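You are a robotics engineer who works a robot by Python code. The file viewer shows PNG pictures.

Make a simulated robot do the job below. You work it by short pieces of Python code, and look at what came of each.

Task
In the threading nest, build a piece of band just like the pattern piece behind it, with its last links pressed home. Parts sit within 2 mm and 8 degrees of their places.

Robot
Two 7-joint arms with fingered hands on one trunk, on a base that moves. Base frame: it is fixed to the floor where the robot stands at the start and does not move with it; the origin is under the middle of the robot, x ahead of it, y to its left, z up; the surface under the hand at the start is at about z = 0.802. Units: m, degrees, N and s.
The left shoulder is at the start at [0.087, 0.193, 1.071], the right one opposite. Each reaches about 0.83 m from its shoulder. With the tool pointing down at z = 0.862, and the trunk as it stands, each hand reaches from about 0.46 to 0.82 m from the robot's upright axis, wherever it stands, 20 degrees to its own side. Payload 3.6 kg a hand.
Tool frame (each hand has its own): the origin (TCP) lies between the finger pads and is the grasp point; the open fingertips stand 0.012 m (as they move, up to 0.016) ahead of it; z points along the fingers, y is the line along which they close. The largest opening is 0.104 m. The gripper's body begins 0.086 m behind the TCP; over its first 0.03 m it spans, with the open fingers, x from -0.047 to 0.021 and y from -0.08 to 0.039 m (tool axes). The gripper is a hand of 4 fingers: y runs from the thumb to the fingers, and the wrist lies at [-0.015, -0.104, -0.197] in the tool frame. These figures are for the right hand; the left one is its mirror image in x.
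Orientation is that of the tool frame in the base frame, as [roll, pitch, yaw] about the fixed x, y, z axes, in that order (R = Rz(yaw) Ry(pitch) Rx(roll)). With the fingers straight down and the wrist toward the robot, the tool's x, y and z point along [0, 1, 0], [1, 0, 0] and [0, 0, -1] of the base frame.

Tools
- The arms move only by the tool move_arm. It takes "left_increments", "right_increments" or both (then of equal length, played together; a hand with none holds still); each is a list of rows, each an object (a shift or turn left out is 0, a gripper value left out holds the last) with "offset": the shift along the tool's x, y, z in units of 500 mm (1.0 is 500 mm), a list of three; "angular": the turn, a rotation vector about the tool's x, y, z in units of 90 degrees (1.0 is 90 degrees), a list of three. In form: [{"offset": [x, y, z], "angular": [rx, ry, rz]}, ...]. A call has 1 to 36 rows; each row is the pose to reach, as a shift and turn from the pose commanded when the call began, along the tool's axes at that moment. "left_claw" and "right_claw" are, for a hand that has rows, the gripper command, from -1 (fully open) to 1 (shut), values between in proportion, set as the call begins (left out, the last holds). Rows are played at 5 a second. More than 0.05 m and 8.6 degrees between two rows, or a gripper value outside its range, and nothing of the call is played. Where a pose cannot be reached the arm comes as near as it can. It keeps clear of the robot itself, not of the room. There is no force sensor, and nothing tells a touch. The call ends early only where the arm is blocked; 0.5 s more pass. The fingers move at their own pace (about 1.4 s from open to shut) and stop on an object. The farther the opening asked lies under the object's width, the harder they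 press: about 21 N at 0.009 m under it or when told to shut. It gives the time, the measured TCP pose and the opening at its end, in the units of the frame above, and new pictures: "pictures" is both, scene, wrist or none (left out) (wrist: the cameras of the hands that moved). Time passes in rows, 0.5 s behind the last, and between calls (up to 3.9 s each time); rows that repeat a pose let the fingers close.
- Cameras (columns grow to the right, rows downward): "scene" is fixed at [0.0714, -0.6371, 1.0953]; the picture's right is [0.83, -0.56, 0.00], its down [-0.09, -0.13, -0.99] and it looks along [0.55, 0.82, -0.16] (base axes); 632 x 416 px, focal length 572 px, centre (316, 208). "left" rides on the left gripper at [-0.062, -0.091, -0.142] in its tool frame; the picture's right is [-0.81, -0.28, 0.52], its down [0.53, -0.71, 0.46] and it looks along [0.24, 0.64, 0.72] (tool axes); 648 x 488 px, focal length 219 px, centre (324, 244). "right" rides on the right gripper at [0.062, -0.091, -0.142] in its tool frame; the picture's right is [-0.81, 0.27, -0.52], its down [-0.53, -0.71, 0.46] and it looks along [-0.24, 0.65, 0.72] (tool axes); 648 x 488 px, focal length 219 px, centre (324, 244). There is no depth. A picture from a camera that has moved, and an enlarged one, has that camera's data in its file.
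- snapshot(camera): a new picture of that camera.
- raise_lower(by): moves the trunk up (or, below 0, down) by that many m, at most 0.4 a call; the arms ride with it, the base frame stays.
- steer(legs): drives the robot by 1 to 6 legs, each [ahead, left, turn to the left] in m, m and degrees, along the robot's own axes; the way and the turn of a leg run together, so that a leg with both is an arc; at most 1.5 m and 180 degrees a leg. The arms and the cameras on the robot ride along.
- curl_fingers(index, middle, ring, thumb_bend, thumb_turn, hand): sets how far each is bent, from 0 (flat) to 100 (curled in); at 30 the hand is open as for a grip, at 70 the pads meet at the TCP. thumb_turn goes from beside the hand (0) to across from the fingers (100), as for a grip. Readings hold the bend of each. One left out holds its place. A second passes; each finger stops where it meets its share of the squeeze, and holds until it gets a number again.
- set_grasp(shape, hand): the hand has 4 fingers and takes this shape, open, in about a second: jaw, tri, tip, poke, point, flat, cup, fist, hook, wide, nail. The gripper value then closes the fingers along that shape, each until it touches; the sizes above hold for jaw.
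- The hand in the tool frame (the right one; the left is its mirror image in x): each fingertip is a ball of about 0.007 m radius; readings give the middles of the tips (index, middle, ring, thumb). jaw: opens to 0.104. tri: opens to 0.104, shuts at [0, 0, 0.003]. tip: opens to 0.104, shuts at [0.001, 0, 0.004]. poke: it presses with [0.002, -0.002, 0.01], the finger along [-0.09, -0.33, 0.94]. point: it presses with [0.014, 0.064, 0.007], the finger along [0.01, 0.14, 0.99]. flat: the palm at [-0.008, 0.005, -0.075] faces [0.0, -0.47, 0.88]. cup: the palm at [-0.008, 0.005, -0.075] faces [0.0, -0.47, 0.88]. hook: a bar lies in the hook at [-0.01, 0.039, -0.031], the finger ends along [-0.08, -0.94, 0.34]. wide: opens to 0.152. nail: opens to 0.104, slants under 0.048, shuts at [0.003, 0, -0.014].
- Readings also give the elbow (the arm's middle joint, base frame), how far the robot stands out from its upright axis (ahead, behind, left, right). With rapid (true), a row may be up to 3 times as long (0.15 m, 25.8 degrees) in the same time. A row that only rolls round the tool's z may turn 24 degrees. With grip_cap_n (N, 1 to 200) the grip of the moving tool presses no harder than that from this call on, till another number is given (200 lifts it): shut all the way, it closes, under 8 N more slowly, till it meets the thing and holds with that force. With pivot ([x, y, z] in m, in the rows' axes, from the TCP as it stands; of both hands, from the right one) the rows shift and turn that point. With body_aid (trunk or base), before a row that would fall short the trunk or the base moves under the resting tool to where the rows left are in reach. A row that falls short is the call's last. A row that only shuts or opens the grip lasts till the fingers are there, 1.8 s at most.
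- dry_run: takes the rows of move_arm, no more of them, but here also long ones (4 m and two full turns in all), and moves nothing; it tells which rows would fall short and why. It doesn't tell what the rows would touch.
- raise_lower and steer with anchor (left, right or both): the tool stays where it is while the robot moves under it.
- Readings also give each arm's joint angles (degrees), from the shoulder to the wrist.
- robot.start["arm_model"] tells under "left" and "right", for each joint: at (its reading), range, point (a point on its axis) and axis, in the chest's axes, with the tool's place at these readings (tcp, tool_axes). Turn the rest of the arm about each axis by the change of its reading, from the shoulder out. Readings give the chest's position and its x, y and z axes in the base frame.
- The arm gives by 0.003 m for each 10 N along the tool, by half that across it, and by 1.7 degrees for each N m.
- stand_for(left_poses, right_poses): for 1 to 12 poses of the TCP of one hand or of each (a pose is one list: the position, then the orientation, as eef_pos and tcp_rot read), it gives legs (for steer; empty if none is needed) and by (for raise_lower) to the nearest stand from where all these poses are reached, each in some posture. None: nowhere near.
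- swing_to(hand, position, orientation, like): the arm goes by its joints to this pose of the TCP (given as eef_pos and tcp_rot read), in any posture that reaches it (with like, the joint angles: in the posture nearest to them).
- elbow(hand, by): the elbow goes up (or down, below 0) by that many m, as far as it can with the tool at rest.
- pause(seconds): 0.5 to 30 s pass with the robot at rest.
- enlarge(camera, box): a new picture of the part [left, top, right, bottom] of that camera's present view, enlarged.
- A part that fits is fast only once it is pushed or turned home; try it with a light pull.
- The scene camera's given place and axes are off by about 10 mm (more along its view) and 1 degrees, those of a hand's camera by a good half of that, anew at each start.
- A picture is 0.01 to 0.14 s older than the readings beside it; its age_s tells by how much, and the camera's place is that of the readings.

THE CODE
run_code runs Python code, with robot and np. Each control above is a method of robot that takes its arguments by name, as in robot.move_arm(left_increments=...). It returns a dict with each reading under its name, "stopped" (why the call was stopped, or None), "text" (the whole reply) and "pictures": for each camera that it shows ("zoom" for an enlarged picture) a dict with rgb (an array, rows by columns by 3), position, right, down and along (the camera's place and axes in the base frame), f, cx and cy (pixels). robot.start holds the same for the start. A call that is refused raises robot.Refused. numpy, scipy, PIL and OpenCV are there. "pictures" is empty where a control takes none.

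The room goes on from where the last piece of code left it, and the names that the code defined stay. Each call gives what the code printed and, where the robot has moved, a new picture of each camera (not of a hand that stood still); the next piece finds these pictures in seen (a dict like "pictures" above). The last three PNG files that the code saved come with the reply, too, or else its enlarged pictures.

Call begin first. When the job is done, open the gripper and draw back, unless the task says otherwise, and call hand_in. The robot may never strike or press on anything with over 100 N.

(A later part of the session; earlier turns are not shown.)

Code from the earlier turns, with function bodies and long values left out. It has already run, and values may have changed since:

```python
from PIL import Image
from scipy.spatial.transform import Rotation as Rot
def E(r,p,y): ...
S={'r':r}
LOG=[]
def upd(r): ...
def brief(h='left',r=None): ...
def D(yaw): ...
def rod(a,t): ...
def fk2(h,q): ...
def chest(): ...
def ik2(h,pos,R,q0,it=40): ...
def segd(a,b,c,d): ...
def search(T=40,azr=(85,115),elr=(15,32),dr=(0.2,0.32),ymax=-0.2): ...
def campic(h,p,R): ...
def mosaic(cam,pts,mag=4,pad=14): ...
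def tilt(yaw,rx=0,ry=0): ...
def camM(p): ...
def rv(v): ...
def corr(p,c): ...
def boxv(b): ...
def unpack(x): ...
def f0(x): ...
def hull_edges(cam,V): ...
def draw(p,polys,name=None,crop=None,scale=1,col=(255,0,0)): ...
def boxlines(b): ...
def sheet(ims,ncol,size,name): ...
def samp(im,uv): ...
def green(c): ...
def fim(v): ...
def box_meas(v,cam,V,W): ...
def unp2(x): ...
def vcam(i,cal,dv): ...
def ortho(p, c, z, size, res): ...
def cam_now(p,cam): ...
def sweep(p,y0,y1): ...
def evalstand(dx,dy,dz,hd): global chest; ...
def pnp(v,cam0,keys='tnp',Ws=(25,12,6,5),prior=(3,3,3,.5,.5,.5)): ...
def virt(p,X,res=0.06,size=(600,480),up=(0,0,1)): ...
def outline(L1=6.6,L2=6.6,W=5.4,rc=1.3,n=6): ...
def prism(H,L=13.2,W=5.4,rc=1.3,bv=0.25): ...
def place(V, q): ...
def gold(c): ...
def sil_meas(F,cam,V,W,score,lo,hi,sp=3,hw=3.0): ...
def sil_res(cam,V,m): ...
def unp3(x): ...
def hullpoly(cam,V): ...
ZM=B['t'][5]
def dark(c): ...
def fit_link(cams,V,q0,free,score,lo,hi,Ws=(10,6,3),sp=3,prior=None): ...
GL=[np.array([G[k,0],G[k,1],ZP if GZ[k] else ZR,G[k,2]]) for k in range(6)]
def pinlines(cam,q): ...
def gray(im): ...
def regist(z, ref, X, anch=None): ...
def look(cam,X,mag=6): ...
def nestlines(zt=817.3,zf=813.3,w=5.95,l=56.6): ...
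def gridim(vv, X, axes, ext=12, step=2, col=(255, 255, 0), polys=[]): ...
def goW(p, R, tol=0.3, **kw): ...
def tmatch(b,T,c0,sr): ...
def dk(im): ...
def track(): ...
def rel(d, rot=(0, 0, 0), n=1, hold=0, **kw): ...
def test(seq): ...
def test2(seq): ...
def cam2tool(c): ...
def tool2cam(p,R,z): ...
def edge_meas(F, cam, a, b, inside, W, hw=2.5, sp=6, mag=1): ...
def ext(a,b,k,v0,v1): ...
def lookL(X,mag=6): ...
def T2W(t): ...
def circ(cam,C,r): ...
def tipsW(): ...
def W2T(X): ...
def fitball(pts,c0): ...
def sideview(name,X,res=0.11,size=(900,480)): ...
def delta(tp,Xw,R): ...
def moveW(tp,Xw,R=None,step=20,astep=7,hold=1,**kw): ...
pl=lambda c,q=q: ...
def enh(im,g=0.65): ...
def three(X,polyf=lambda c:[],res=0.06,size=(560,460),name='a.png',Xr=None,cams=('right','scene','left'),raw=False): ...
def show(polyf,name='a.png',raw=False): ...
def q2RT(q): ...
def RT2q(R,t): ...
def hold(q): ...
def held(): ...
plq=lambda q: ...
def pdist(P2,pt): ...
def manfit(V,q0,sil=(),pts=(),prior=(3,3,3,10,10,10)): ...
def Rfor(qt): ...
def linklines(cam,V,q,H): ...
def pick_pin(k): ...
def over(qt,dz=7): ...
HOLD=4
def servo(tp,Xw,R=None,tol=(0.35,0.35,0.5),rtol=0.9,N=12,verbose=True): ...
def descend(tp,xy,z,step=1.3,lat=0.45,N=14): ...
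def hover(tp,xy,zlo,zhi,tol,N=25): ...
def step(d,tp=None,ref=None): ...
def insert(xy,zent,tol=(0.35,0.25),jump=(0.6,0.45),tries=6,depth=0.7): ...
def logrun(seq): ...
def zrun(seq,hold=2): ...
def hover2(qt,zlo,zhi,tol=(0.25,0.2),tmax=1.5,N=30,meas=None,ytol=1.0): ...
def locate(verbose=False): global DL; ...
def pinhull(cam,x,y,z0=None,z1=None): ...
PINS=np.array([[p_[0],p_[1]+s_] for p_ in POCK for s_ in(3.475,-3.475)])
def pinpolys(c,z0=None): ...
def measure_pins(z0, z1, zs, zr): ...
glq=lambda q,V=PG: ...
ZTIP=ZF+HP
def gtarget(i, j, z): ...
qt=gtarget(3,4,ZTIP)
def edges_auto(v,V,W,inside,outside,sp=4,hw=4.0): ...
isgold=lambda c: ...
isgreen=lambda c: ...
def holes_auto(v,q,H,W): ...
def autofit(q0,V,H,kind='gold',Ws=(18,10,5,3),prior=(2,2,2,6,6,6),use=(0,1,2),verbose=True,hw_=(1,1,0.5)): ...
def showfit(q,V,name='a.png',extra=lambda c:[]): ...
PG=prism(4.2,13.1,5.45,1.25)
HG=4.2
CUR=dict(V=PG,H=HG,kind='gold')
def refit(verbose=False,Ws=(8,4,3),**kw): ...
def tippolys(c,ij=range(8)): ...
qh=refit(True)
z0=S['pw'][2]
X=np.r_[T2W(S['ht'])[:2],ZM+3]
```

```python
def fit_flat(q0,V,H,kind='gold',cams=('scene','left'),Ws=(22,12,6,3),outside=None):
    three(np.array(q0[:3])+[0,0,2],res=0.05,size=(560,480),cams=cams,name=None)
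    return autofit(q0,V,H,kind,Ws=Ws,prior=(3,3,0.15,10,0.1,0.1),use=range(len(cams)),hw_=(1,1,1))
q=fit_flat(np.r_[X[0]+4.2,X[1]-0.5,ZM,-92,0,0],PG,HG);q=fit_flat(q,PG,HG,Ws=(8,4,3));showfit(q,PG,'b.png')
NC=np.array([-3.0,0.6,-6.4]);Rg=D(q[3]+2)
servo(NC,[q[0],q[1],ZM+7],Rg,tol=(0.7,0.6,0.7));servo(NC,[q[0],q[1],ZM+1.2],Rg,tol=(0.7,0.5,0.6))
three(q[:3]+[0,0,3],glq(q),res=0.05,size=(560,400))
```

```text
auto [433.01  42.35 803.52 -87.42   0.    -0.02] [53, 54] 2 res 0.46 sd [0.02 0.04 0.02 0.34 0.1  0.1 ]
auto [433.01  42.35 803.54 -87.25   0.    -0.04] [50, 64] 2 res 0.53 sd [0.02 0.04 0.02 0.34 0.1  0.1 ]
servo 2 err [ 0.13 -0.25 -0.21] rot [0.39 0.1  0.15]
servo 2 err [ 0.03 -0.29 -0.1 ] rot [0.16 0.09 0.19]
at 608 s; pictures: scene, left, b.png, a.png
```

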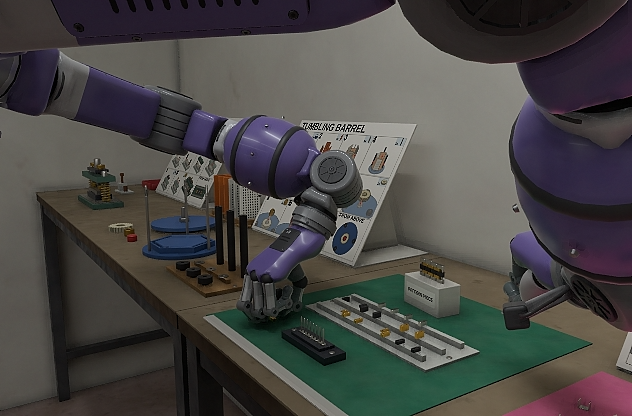

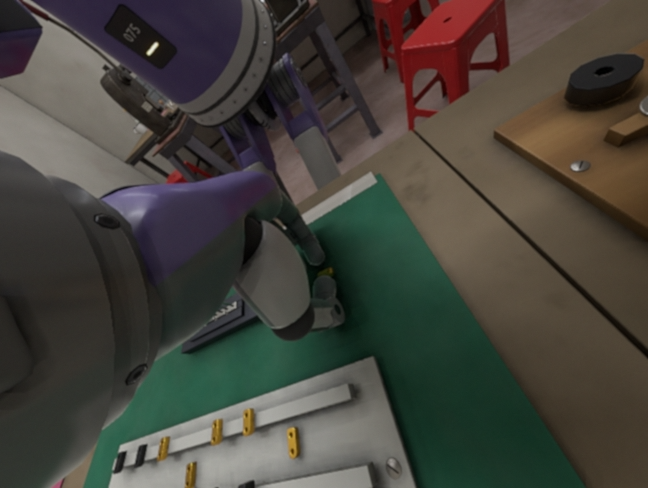

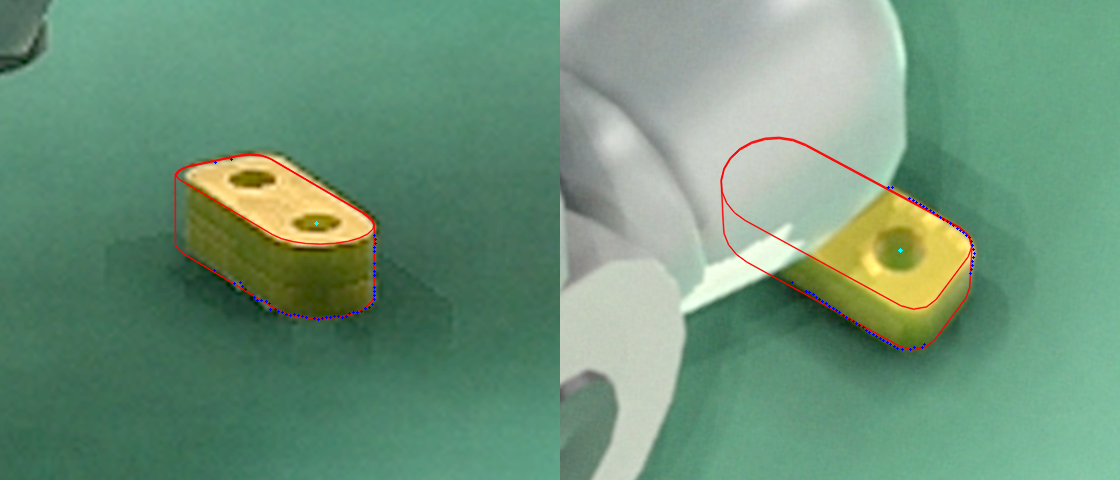

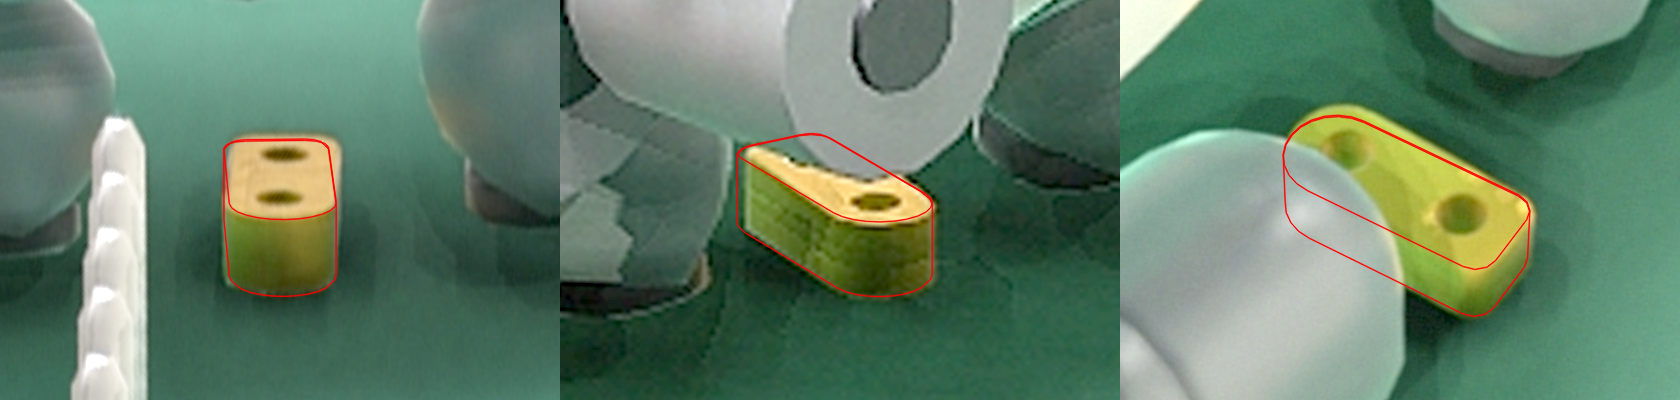

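```python
rel((0,0,-2.2),hold=HOLD);locate(True);print(T2W(NC)-q[:3]);brief()
three(q[:3]+[0,0,3],glq(q),res=0.05,size=(560,360),name='a.png')
rel((0,0,0),claw=1,hold=10,cap=3);brief();locate()
three(q[:3]+[0,0,3],glq(q),res=0.05,size=(560,360),name='b.png')
hold(q+[1,0,0,-3,0,0]);rel((0,0,16),n=4,hold=HOLD);locate();brief()
moveW(S['ht'],[445,42,846],None,hold=HOLD,step=8)
qh=refit(True,Ws=(22,12,6,3));showfit(qh,PG,'c.png');print(S['ht'])
```

```text
locate [434.65  38.65 796.39] DL [ 2.95 -1.05  0.69] drot [-0.39  0.93  0.03] [78, 0, 0, 16, 0, 0, 0, 0, 62, 0, 17] 0.28 sd [0.05 0.03 0.13]
[ 0.8  -0.8  -0.73]
left t 609.0 pos [0.4317, 0.0397, 0.7957] rot [-179.1, 0.6, -85.1] w 0.0152 tips [-0.0032, 0.0151, -0.0141] [-0.0036, -0.0149, -0.0152] stop None
left t 612.0 pos [0.4312, 0.0395, 0.7959] rot [-179.1, 0.6, -85.1] w 0.0009 tips [-0.0038, 0.0062, -0.013] [-0.0019, -0.0111, -0.0141] stop None
left t 613.7 pos [0.431, 0.0388, 0.8121] rot [-179.1, 0.6, -85.1] w 0.0004 tips [-0.0043, 0.0046, -0.0136] [-0.0019, -0.0111, -0.0141] stop None
auto [446.74  42.84 844.78 -87.55  -2.23   2.64] [0, 0, 12] 1 res 0.14 sd [0.36 0.31 0.33 3.39 5.47 4.73]
[-3.67 -1.39 -6.28]
at 615 s; pictures: scene, left, a.png, b.png, c.png
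```

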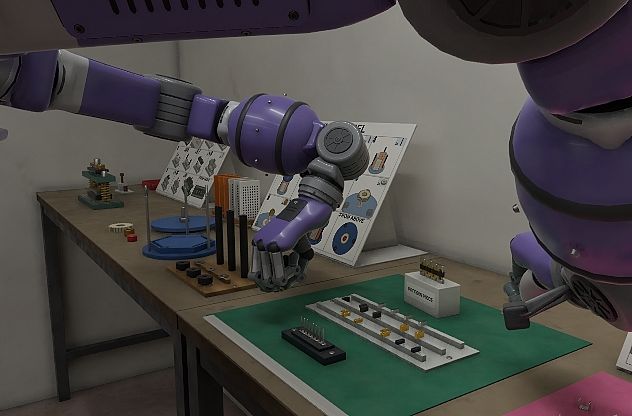

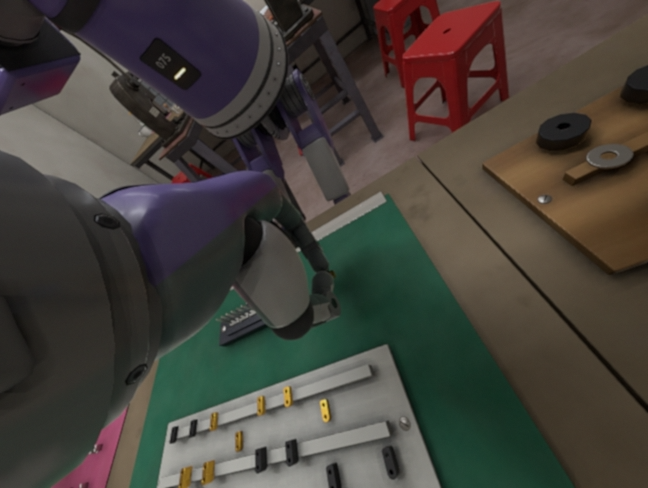

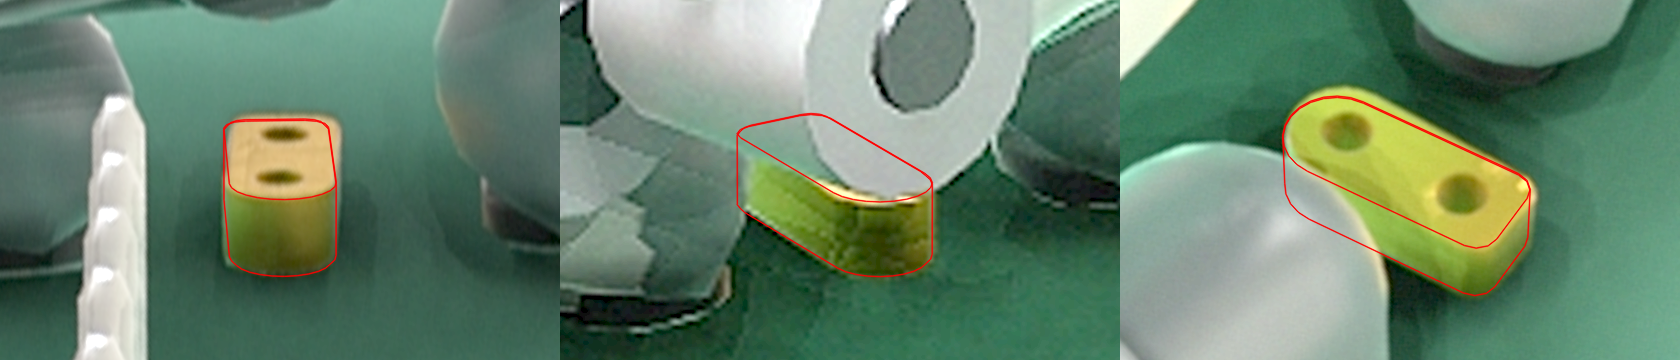

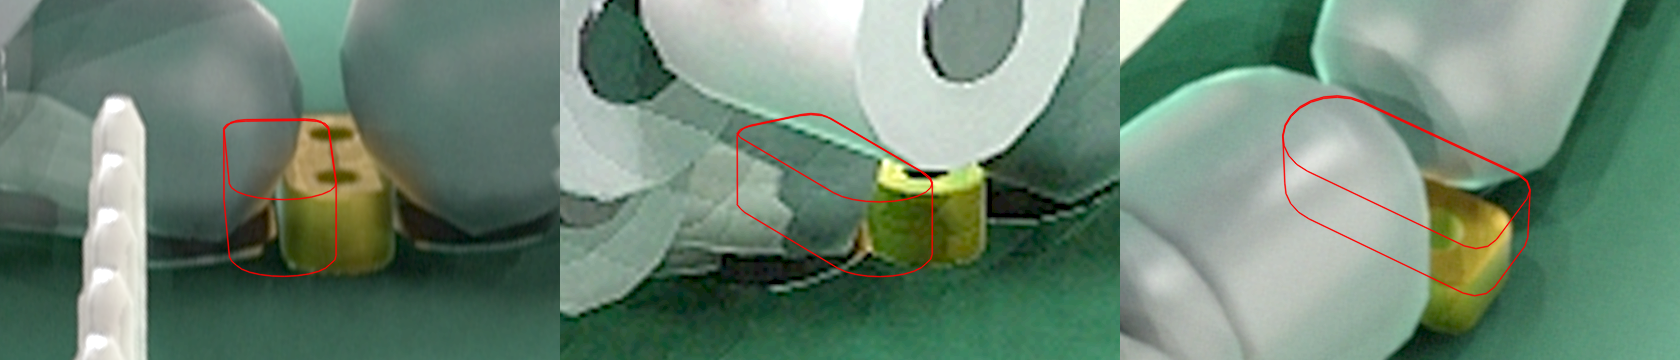

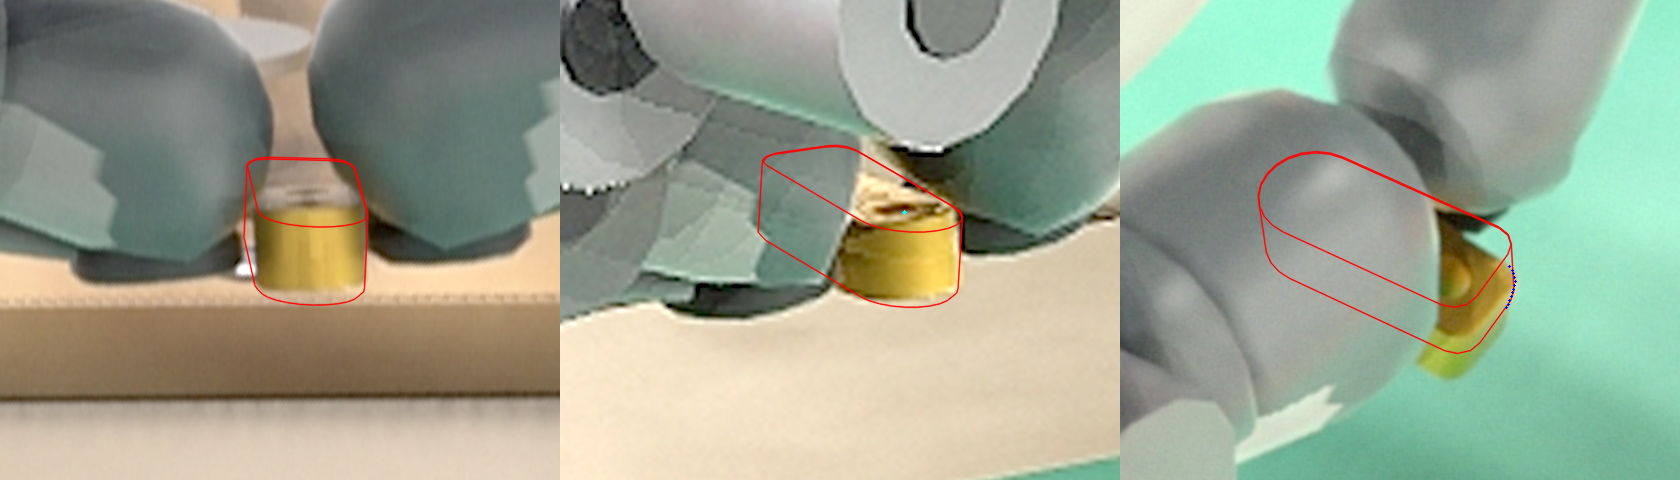

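```python
S['ht']=np.array([-3.7,-2.5,-6.0]);S['hR']=D(-90).T@E(0,-5,-92)
moveW(S['ht'],[qt[0],qt[1],852],D(-88),hold=HOLD,step=10);moveW(S['ht'],[qt[0],qt[1],845],None,hold=HOLD,step=10);brief()
qh=refit(True,Ws=(25,15,8,4,3),prior=(3,3,3,10,10,12));showfit(qh,PG,'a.png');print(S['ht'])
```

```text
left t 619.8 pos [0.421, -0.0724, 0.8388] rot [-179.2, 0.1, -88.2] w 0.0004 tips [-0.0043, 0.0046, -0.0136] [-0.0019, -0.0111, -0.0141] stop None
auto [425.98 -68.73 845.66 -93.45   1.81  -9.35] [42, 39, 40] 0 res 0.18 sd [0.06 0.07 0.06 0.7  0.79 0.74]
[-3.39 -1.62 -5.43]
at 620 s; pictures: scene, left, a.png
```

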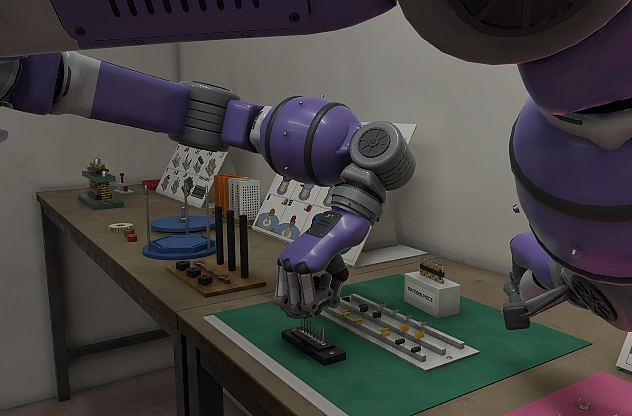

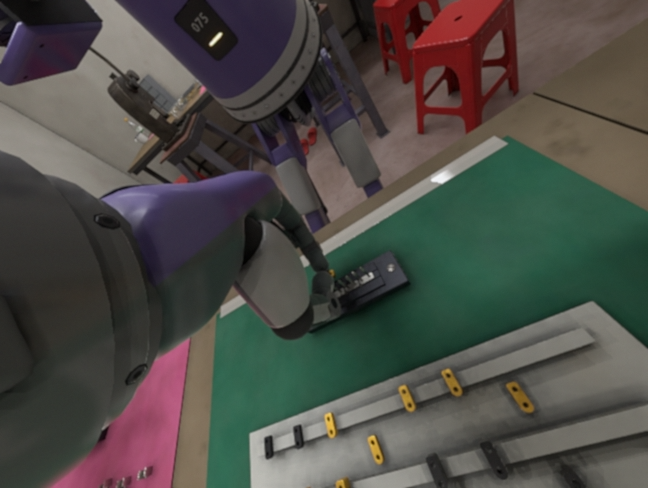

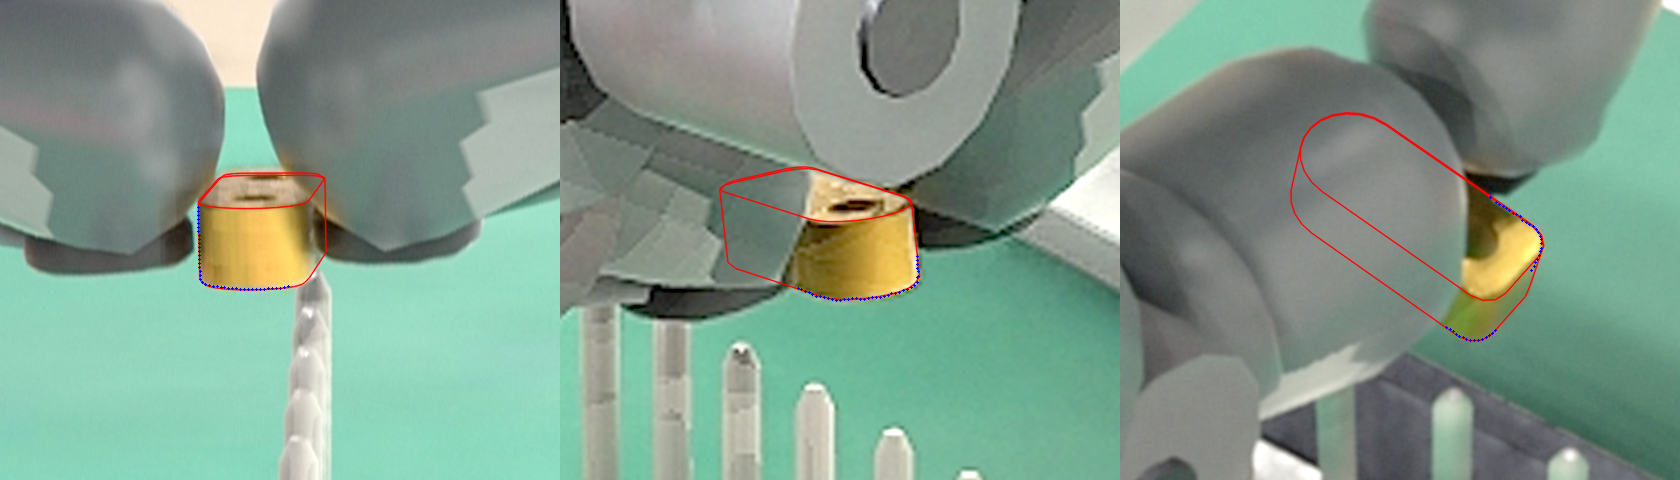

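```python
for k in range(3):
    upd(robot.pause(seconds=10));locate();qh=refit(True);print(S['ht'],S['r']['left_fingertips'][0],S['r']['left_fingertips'][3],S['r']['left_bend'])
showfit(qh,PG,'a.png')
```

```text
auto [425.98 -68.66 845.63 -93.36   1.72  -9.29] [42, 40, 39] 0 res 0.14 sd [0.06 0.07 0.05 0.64 0.77 0.65]
[-3.37 -1.6  -5.42] [-0.0043, 0.0046, -0.0136] [-0.0019, -0.0111, -0.0141] [76.0, 97.0, 98.0, 50.0, 100.0]
auto [425.98 -68.67 845.63 -93.39   1.72  -9.26] [42, 40, 37] 0 res 0.11 sd [0.06 0.07 0.05 0.64 0.77 0.65]
[-3.39 -1.61 -5.42] [-0.0043, 0.0046, -0.0136] [-0.0019, -0.0111, -0.0141] [76.0, 97.0, 98.0, 50.0, 100.0]
auto [425.99 -68.67 845.64 -93.51   1.62  -9.24] [42, 41, 37] 0 res 0.14 sd [0.06 0.06 0.05 0.65 0.77 0.64]
[-3.41 -1.61 -5.44] [-0.0043, 0.0046, -0.0136] [-0.0019, -0.0111, -0.0141] [76.0, 97.0, 98.0, 50.0, 100.0]
at 650 s; pictures: scene, a.png
```

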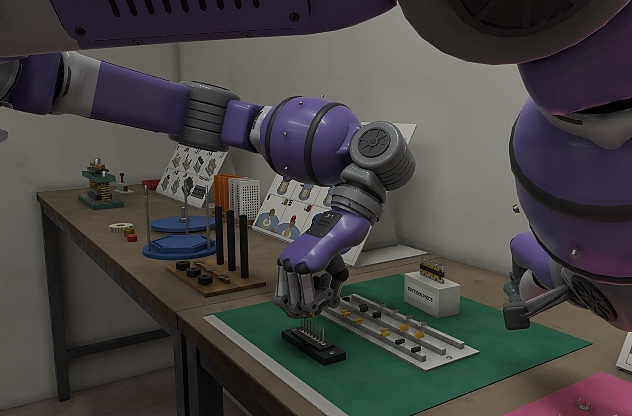

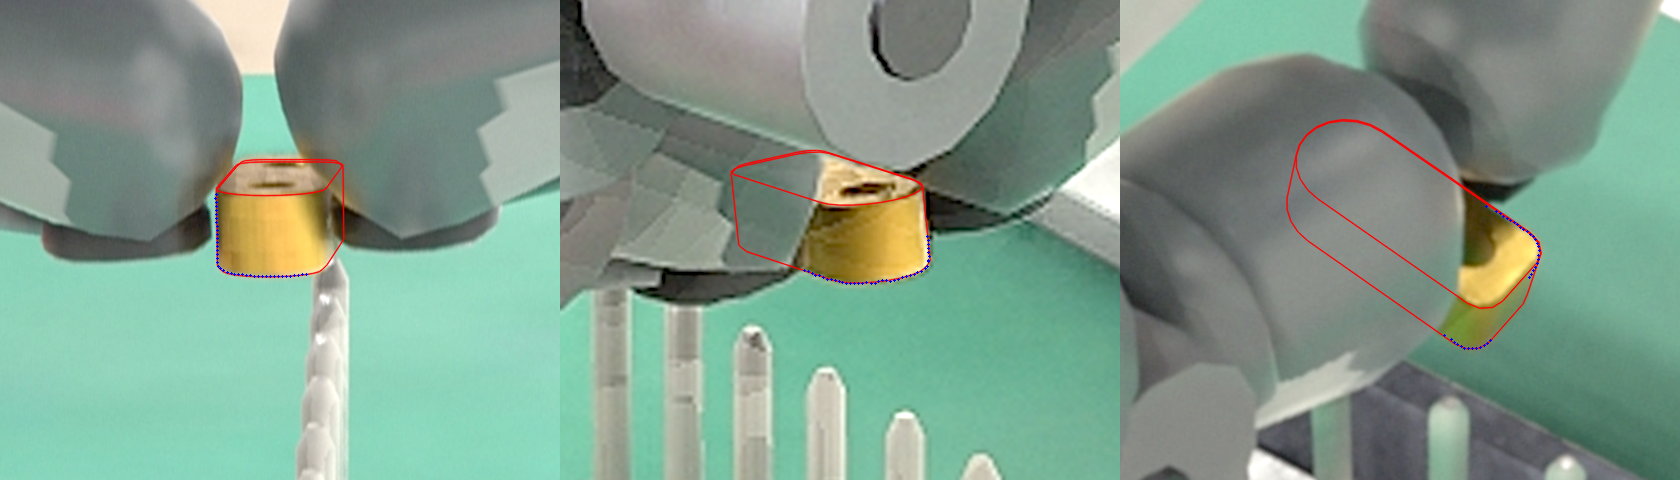

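```python
def line_up(qt,zlo=1.0,tol=(0.25,0.25),ij=None,tmax=1.8):
    moveW(S['ht'],qt[:3]+[0,0,6],Rfor(qt),hold=HOLD);refit(True)
    servo(S['ht'],qt[:3]+[0,0,3.3],Rfor(qt),tol=(0.8,0.8,0.7),rtol=0.9);refit(True)
    for k in range(3):
        hover2(qt,qt[2]+zlo,qt[2]+zlo+1.1,tol=tol,tmax=tmax)
        qh=refit(True);print('  off',np.round(qh-qt,2))
        if np.all(np.abs(qh[:2]-qt[:2])<np.array(tol)+0.08) and np.abs(qh[3:]-qt[3:]).max()<2.2:break
    showfit(qh,CUR['V'],extra=lambda c:tippolys(c,ij or range(8)))
line_up(qt,ij=(3,4))
```

```text
auto [428.67 -68.   843.26 -89.53   0.49   0.88] [56, 25, 28] 1 res 0.18 sd [0.04 0.08 0.03 0.57 0.68 0.21]
servo 1 err [-0.1   0.65 -0.64] rot [0.05 0.06 0.22]
auto [427.96 -67.3  840.6  -89.23   0.39   0.17] [53, 30, 23] 2 res 0.19 sd [0.04 0.08 0.03 0.58 0.71 0.21]
hover 24 err [0.   0.03 0.92] tilt [ 0.16 -0.4   0.52]
auto [428.   -67.92 839.82 -89.28  -0.     0.19] [54, 29, 29] 1 res 0.21 sd [0.04 0.09 0.03 0.51 0.68 0.21]
  off [ 0.    0.02  1.92  0.48 -0.    0.19]
at 679 s; pictures: scene, left, a.png
```

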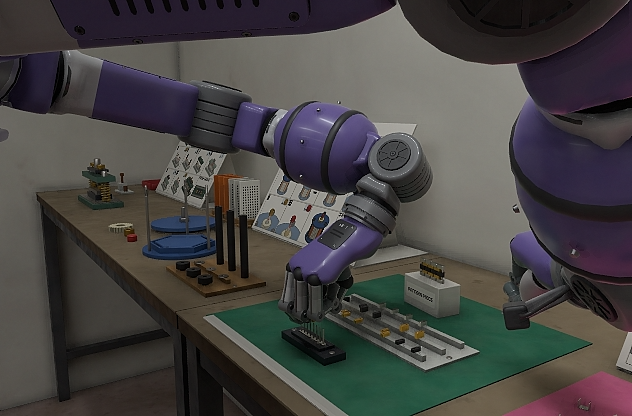

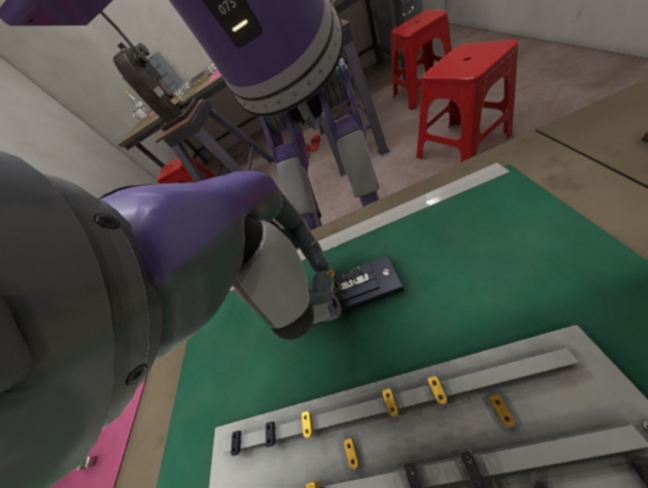

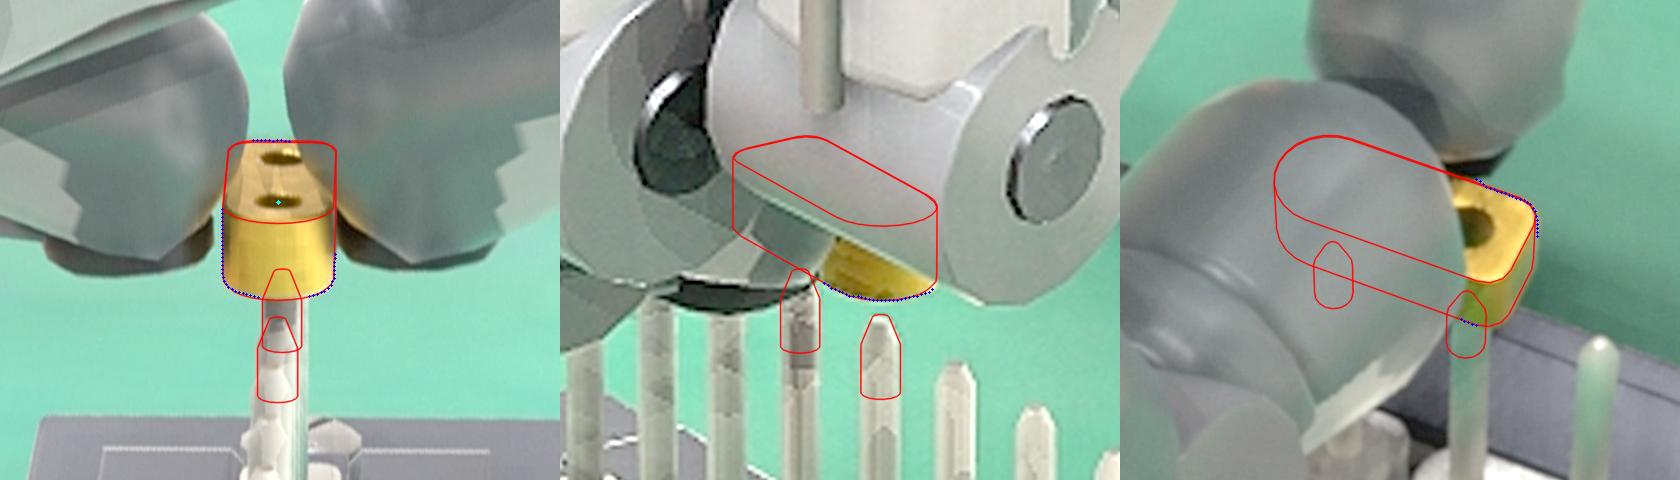

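```python
step((0,0,-5.5));brief()
q0=held();three(q0[:3]+[0,0,1],lambda c:glq(q0)(c)+tippolys(c,(3,4)),res=0.05,size=(560,480),raw=True)
```

```text
[ 0.   0.  -5.5] -> [-0.04 -0.03 -3.05]
left t 679.7 pos [0.4235, -0.0702, 0.8276] rot [179.4, 8.7, -84.7] w 0.0004 tips [-0.0043, 0.0046, -0.0136] [-0.0019, -0.0111, -0.0141] stop None
at 680 s; pictures: scene, left, a.png
```

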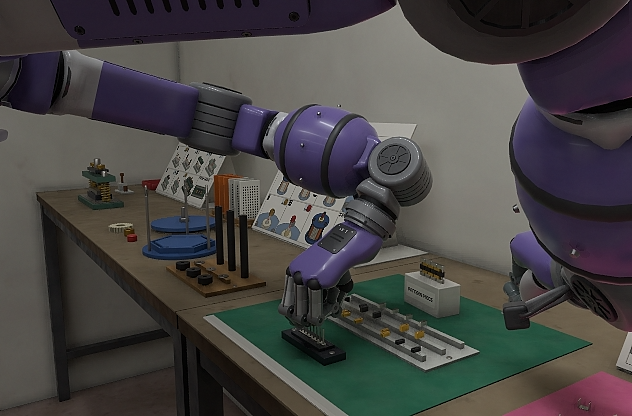

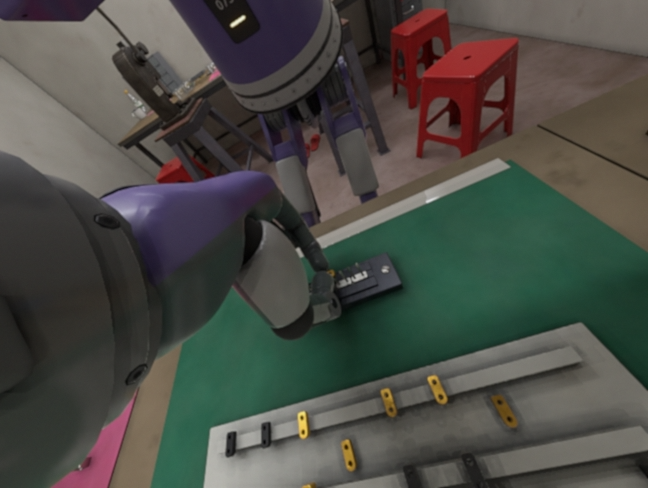

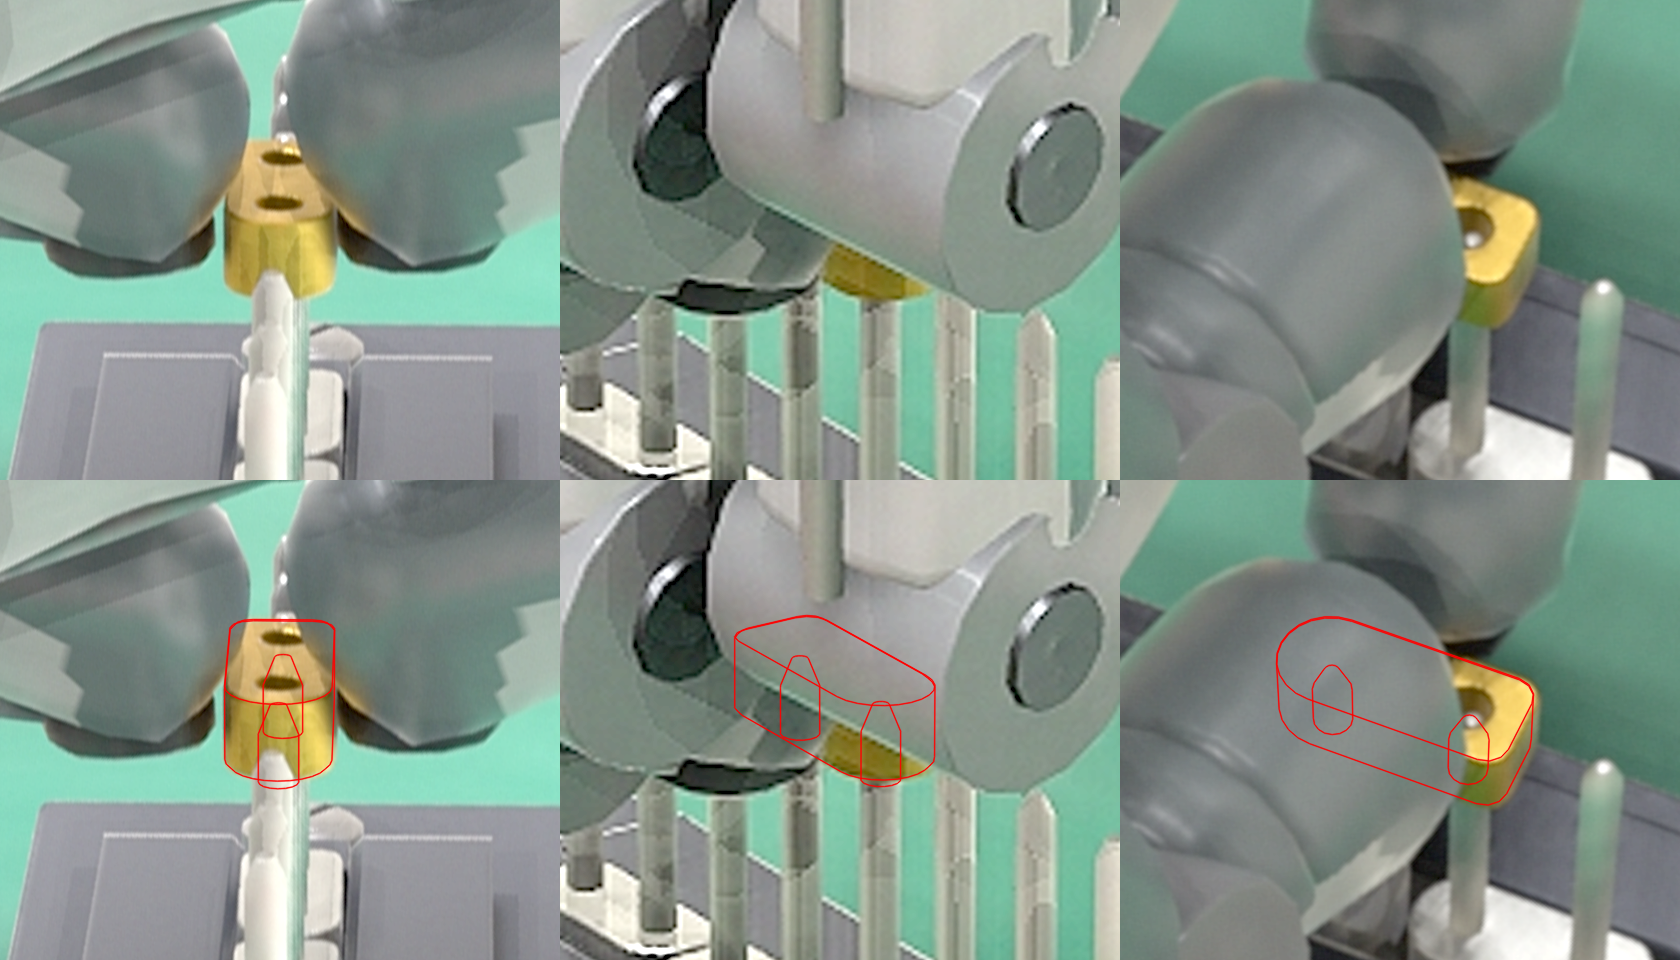

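```python
step((0,0,-3.0))
rel((0,0,0),claw=0.75,hold=6);rel((0,0,22),n=4,hold=HOLD);locate()
def overview(name='a.png',polyf=lambda c:[],zc=827):
    X=np.array([428,-68.3,zc]);zr=look('right',X);zs=look('scene',X);zl=lookL(X)
    vs=[virt(zr,X*1e-3,0.07,(260,600)),virt(zs,X*1e-3,0.07,(640,600)),virt(zl,X*1e-3,0.09,(700,600))];S['ov']=(zr,zs,zl)
    Image.fromarray(np.hstack([draw(dict(v,rgb=enh(v['rgb'],0.8)),polyf(v)) for v in vs])).save(name)
moveW(NC,[440,-105,880],D(-88),hold=HOLD);overview()
```

```text
[ 0.  0. -3.] -> [-0.9   0.48 -6.01]
at 686 s; pictures: scene, left, a.png
```

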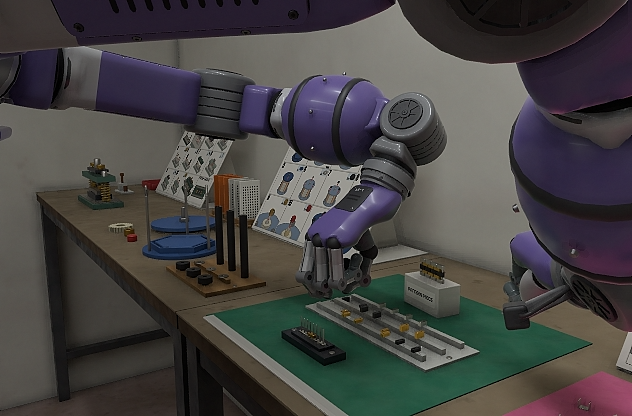

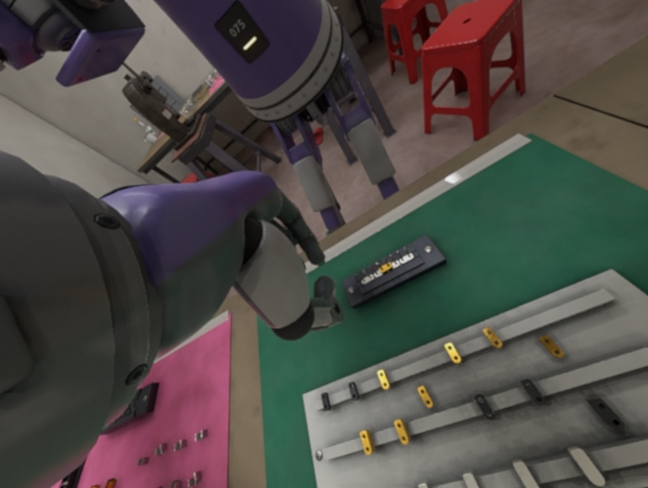

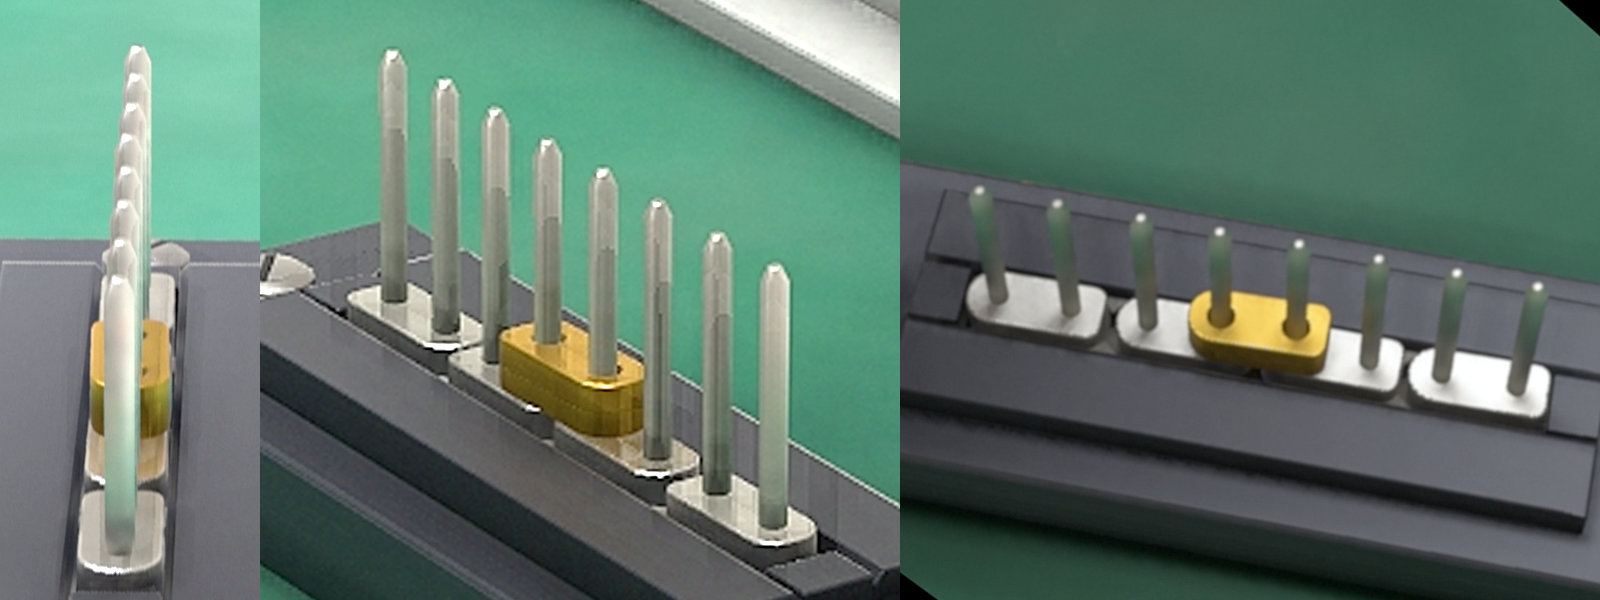

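```python
def repins(z0=832,z1=836):
    global PINS
    zs=look('scene',[428,-68.3,830]);dy=measure_pins(z0,z1,zs,None);PINS[:,1]+=dy;print('pins dy',dy,'gaps',-np.diff(PINS[:,1]))
repins()
def Rpick(q,tilt=0): # tilt>0 lifts the index side
    return D(q[3]+2)@Rot.from_rotvec([np.radians(-tilt),0,0]).as_matrix()
def approach(q,tilt=0,dz=6,C=None):
    C=NC if C is None else C;Rg=Rpick(q,tilt)
    if T2W(C)[2]<858:moveW(C,[*T2W(C)[:2],862])
    moveW(C,[q[0],q[1],865],Rg,hold=1);moveW(C,[q[0],q[1],q[2]+dz+8],Rg,hold=HOLD,step=12)
    servo(C,[q[0],q[1],q[2]+dz],Rg,tol=(0.6,0.8,0.8));return Rg
print((Rpick([0,0,0,0],4)@[0,1,0]))
q=np.r_[GL[2],0,0];Rg=approach(q,0)
servo(NC,[q[0],q[1],q[2]+1.7],Rg,tol=(0.5,0.8,0.6));brief()
three(q[:3]+[0,8,6],lambda c:glq(q)(c)+glq(np.r_[GL[1],0,0])(c),res=0.1,size=(560,420))
```

```text
pins dy [-0.    0.05 -0.05  0.14  0.32  0.41  0.09 -0.  ] gaps [7.05 6.72 6.87 7.29 6.91 7.5  7.08]
[ 0.03 -1.    0.07]
servo 1 err [ 0.38 -0.07 -0.25] rot [ 0.19 -0.2  -0.24]
servo 3 err [-0.28 -0.72 -0.09] rot [ 0.14 -0.22 -0.2 ]
left t 695.3 pos [0.5122, -0.0555, 0.8094] rot [-179.8, -0.1, 2.0] w 0.0133 tips [-0.0033, 0.0134, -0.0133] [-0.0021, -0.0146, -0.0155] stop None
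at 695 s; pictures: scene, left, a.png
```

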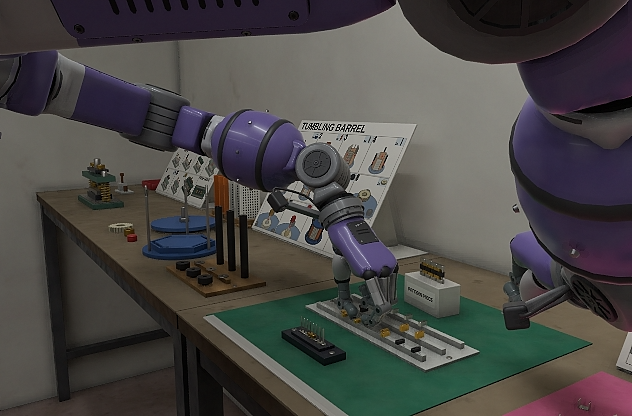

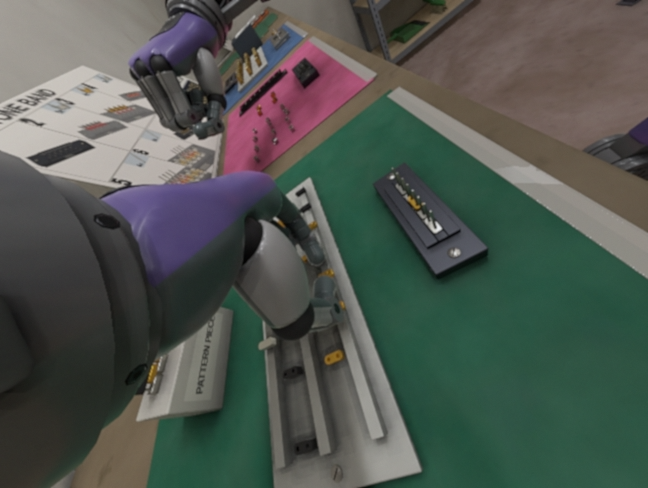

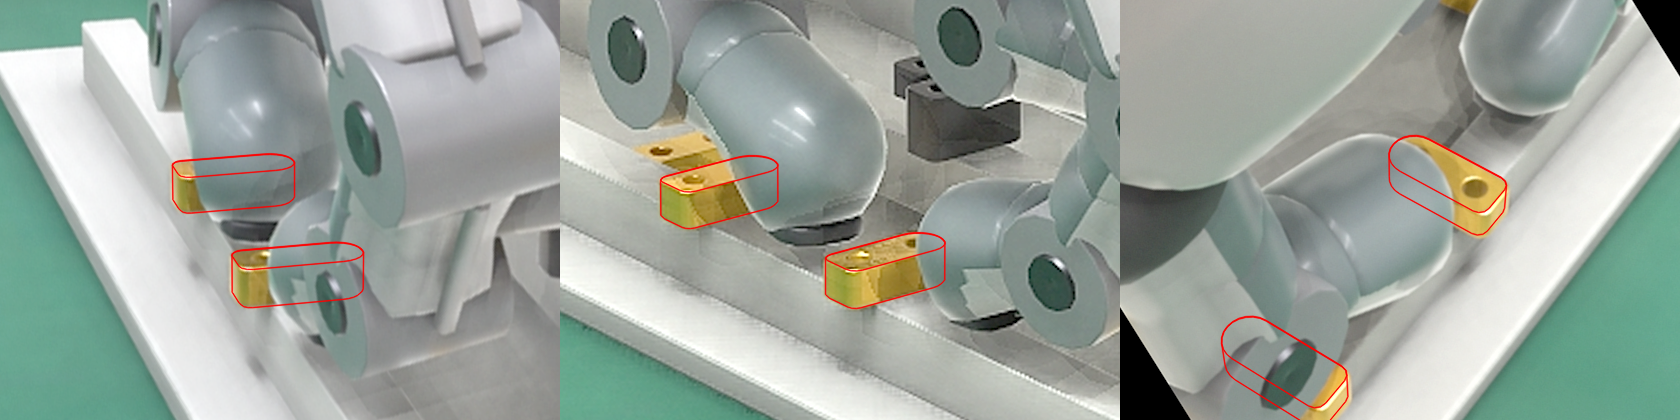

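```python
def down_to(C,q,z,tol=0.55,N=6):
    for k in range(N):
        e=np.r_[q[:2],z]-T2W(C);et=S['Rw'].T@e
        if abs(e[2])<tol and abs(et[0])<0.6 and abs(et[1])<1.3:break
        rel(e*0.85,hold=HOLD);locate()
    print('down',k,np.round(S['Rw'].T@(T2W(C)-np.r_[q[:2],z]),2),round(T2W(C)[2]-z,2))
def close_lift(q,cap=3,dy=-1.5):
    rel((0,0,0),claw=1,hold=10,cap=cap);brief();locate()
    hold(q);S['ht'][1]=dy;S['hR']=E(0,0,0)@S['hR']
    rel((0,0,16),n=4,hold=0);rel((0,0,32),n=3,hold=1);locate();brief()
def carry(qt,Ws=(25,15,8,4,3),fit=True):
    moveW(S['ht'],[qt[0],qt[1],864],Rfor(qt),hold=1);moveW(S['ht'],[qt[0],qt[1],qt[2]+8],Rfor(qt),hold=HOLD,step=8)
    if fit:
        qh=refit(True,Ws=Ws,prior=(3,3,3,10,10,12));showfit(qh,CUR['V'],'b.png');print(S['ht']);return qh
down_to(NC,q,q[2]-0.2)
close_lift(q)
qt=gtarget(5,6,ZTIP);carry(qt)
```

```text
down 4 [-0.1  -0.42  0.03] -0.02
left t 703.0 pos [0.5138, -0.0548, 0.8072] rot [-179.8, -0.1, 2.0] w 0.0017 tips [-0.0038, 0.0052, -0.0139] [-0.0015, -0.0123, -0.016] stop None
locate [513.13 -53.29 808.78] DL [-0.67  1.51  1.58] drot [-0.03 -0.12 -0.  ] [84, 6, 27, 3, 32, 8, 31, 0, 0, 55, 90] 0.66 sd [0.03 0.03 0.03]
left t 705.1 pos [0.5109, -0.054, 0.857] rot [-179.8, -0.2, 2.1] w 0.0 tips [-0.0038, 0.0052, -0.0139] [-0.0027, -0.0109, -0.0147] stop None
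auto [427.74 -83.85 844.38 -88.04  -9.07 -10.19] [40, 45, 15] 0 res 0.29 sd [0.03 0.06 0.06 0.3  0.8  0.63]
[-2.42 -1.18 -5.13]
at 710 s; pictures: scene, left, b.png
```

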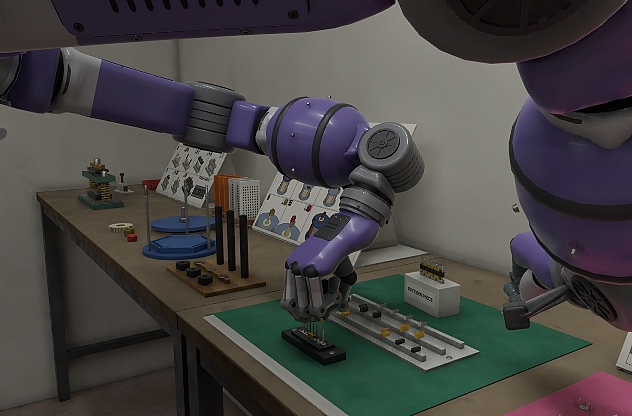

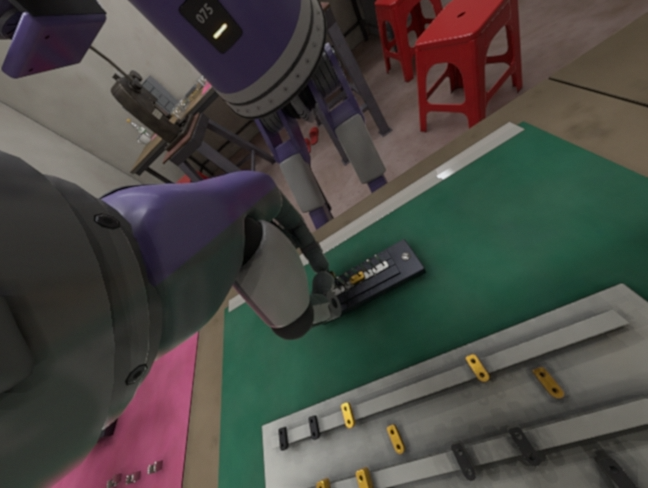

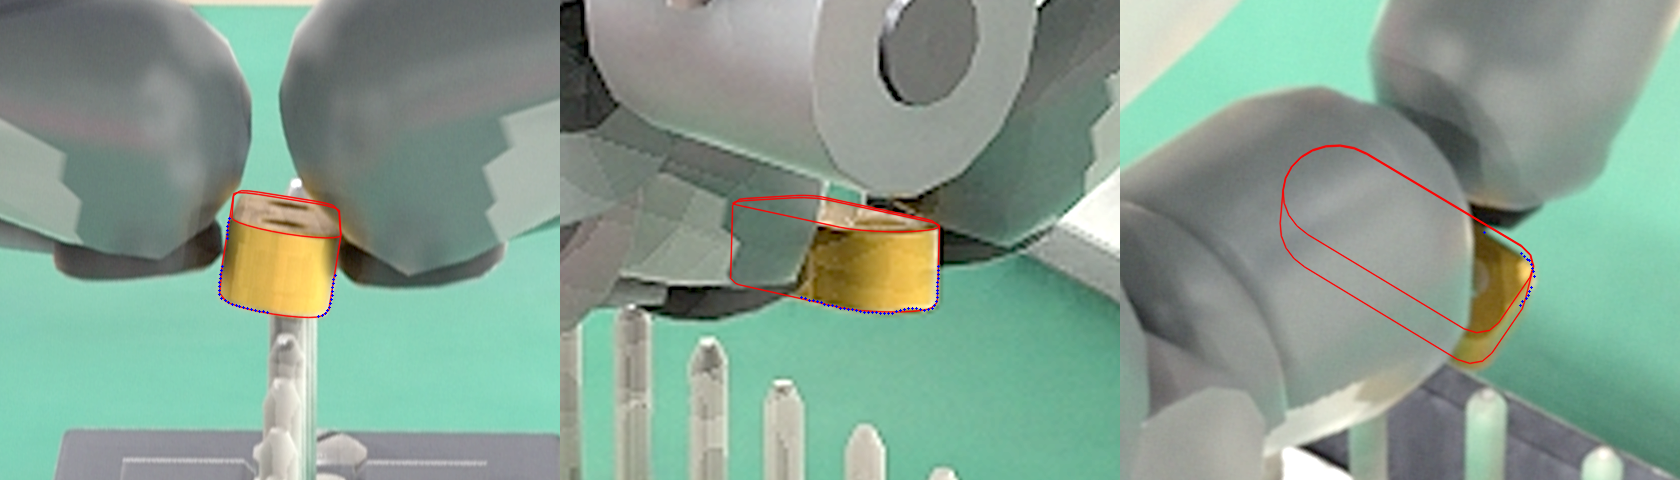

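```python
line_up(qt,ij=(5,6));print(S['r']['left_joint angles'])
```

```text
auto [428.37 -80.68 844.7  -91.57   0.52  -0.03] [51, 0, 18] 1 res 0.2 sd [0.05 0.12 0.05 0.5  0.83 0.31]
servo 1 err [-0.59  0.57 -0.51] rot [ 0.24 -0.09 -0.31]
auto [427.48 -81.47 840.75 -90.02   0.32  -0.09] [55, 0, 16] 1 res 0.19 sd [0.04 0.14 0.05 0.5  0.71 0.28]
hover 1 err [ 0.23 -0.05  0.84] tilt [-0.08 -0.33 -0.25]
auto [428.29 -82.19 839.84 -89.86   0.15   0.1 ] [53, 0, 11] 1 res 0.21 sd [0.04 0.38 0.13 0.52 0.7  0.32]
  off [ 0.26 -0.18  1.94 -0.11  0.15  0.1 ]
[108.7, 22.2, -96.1, 85.2, 106.1, -94.3, -99.7]
at 713 s; pictures: scene, left, a.png
```

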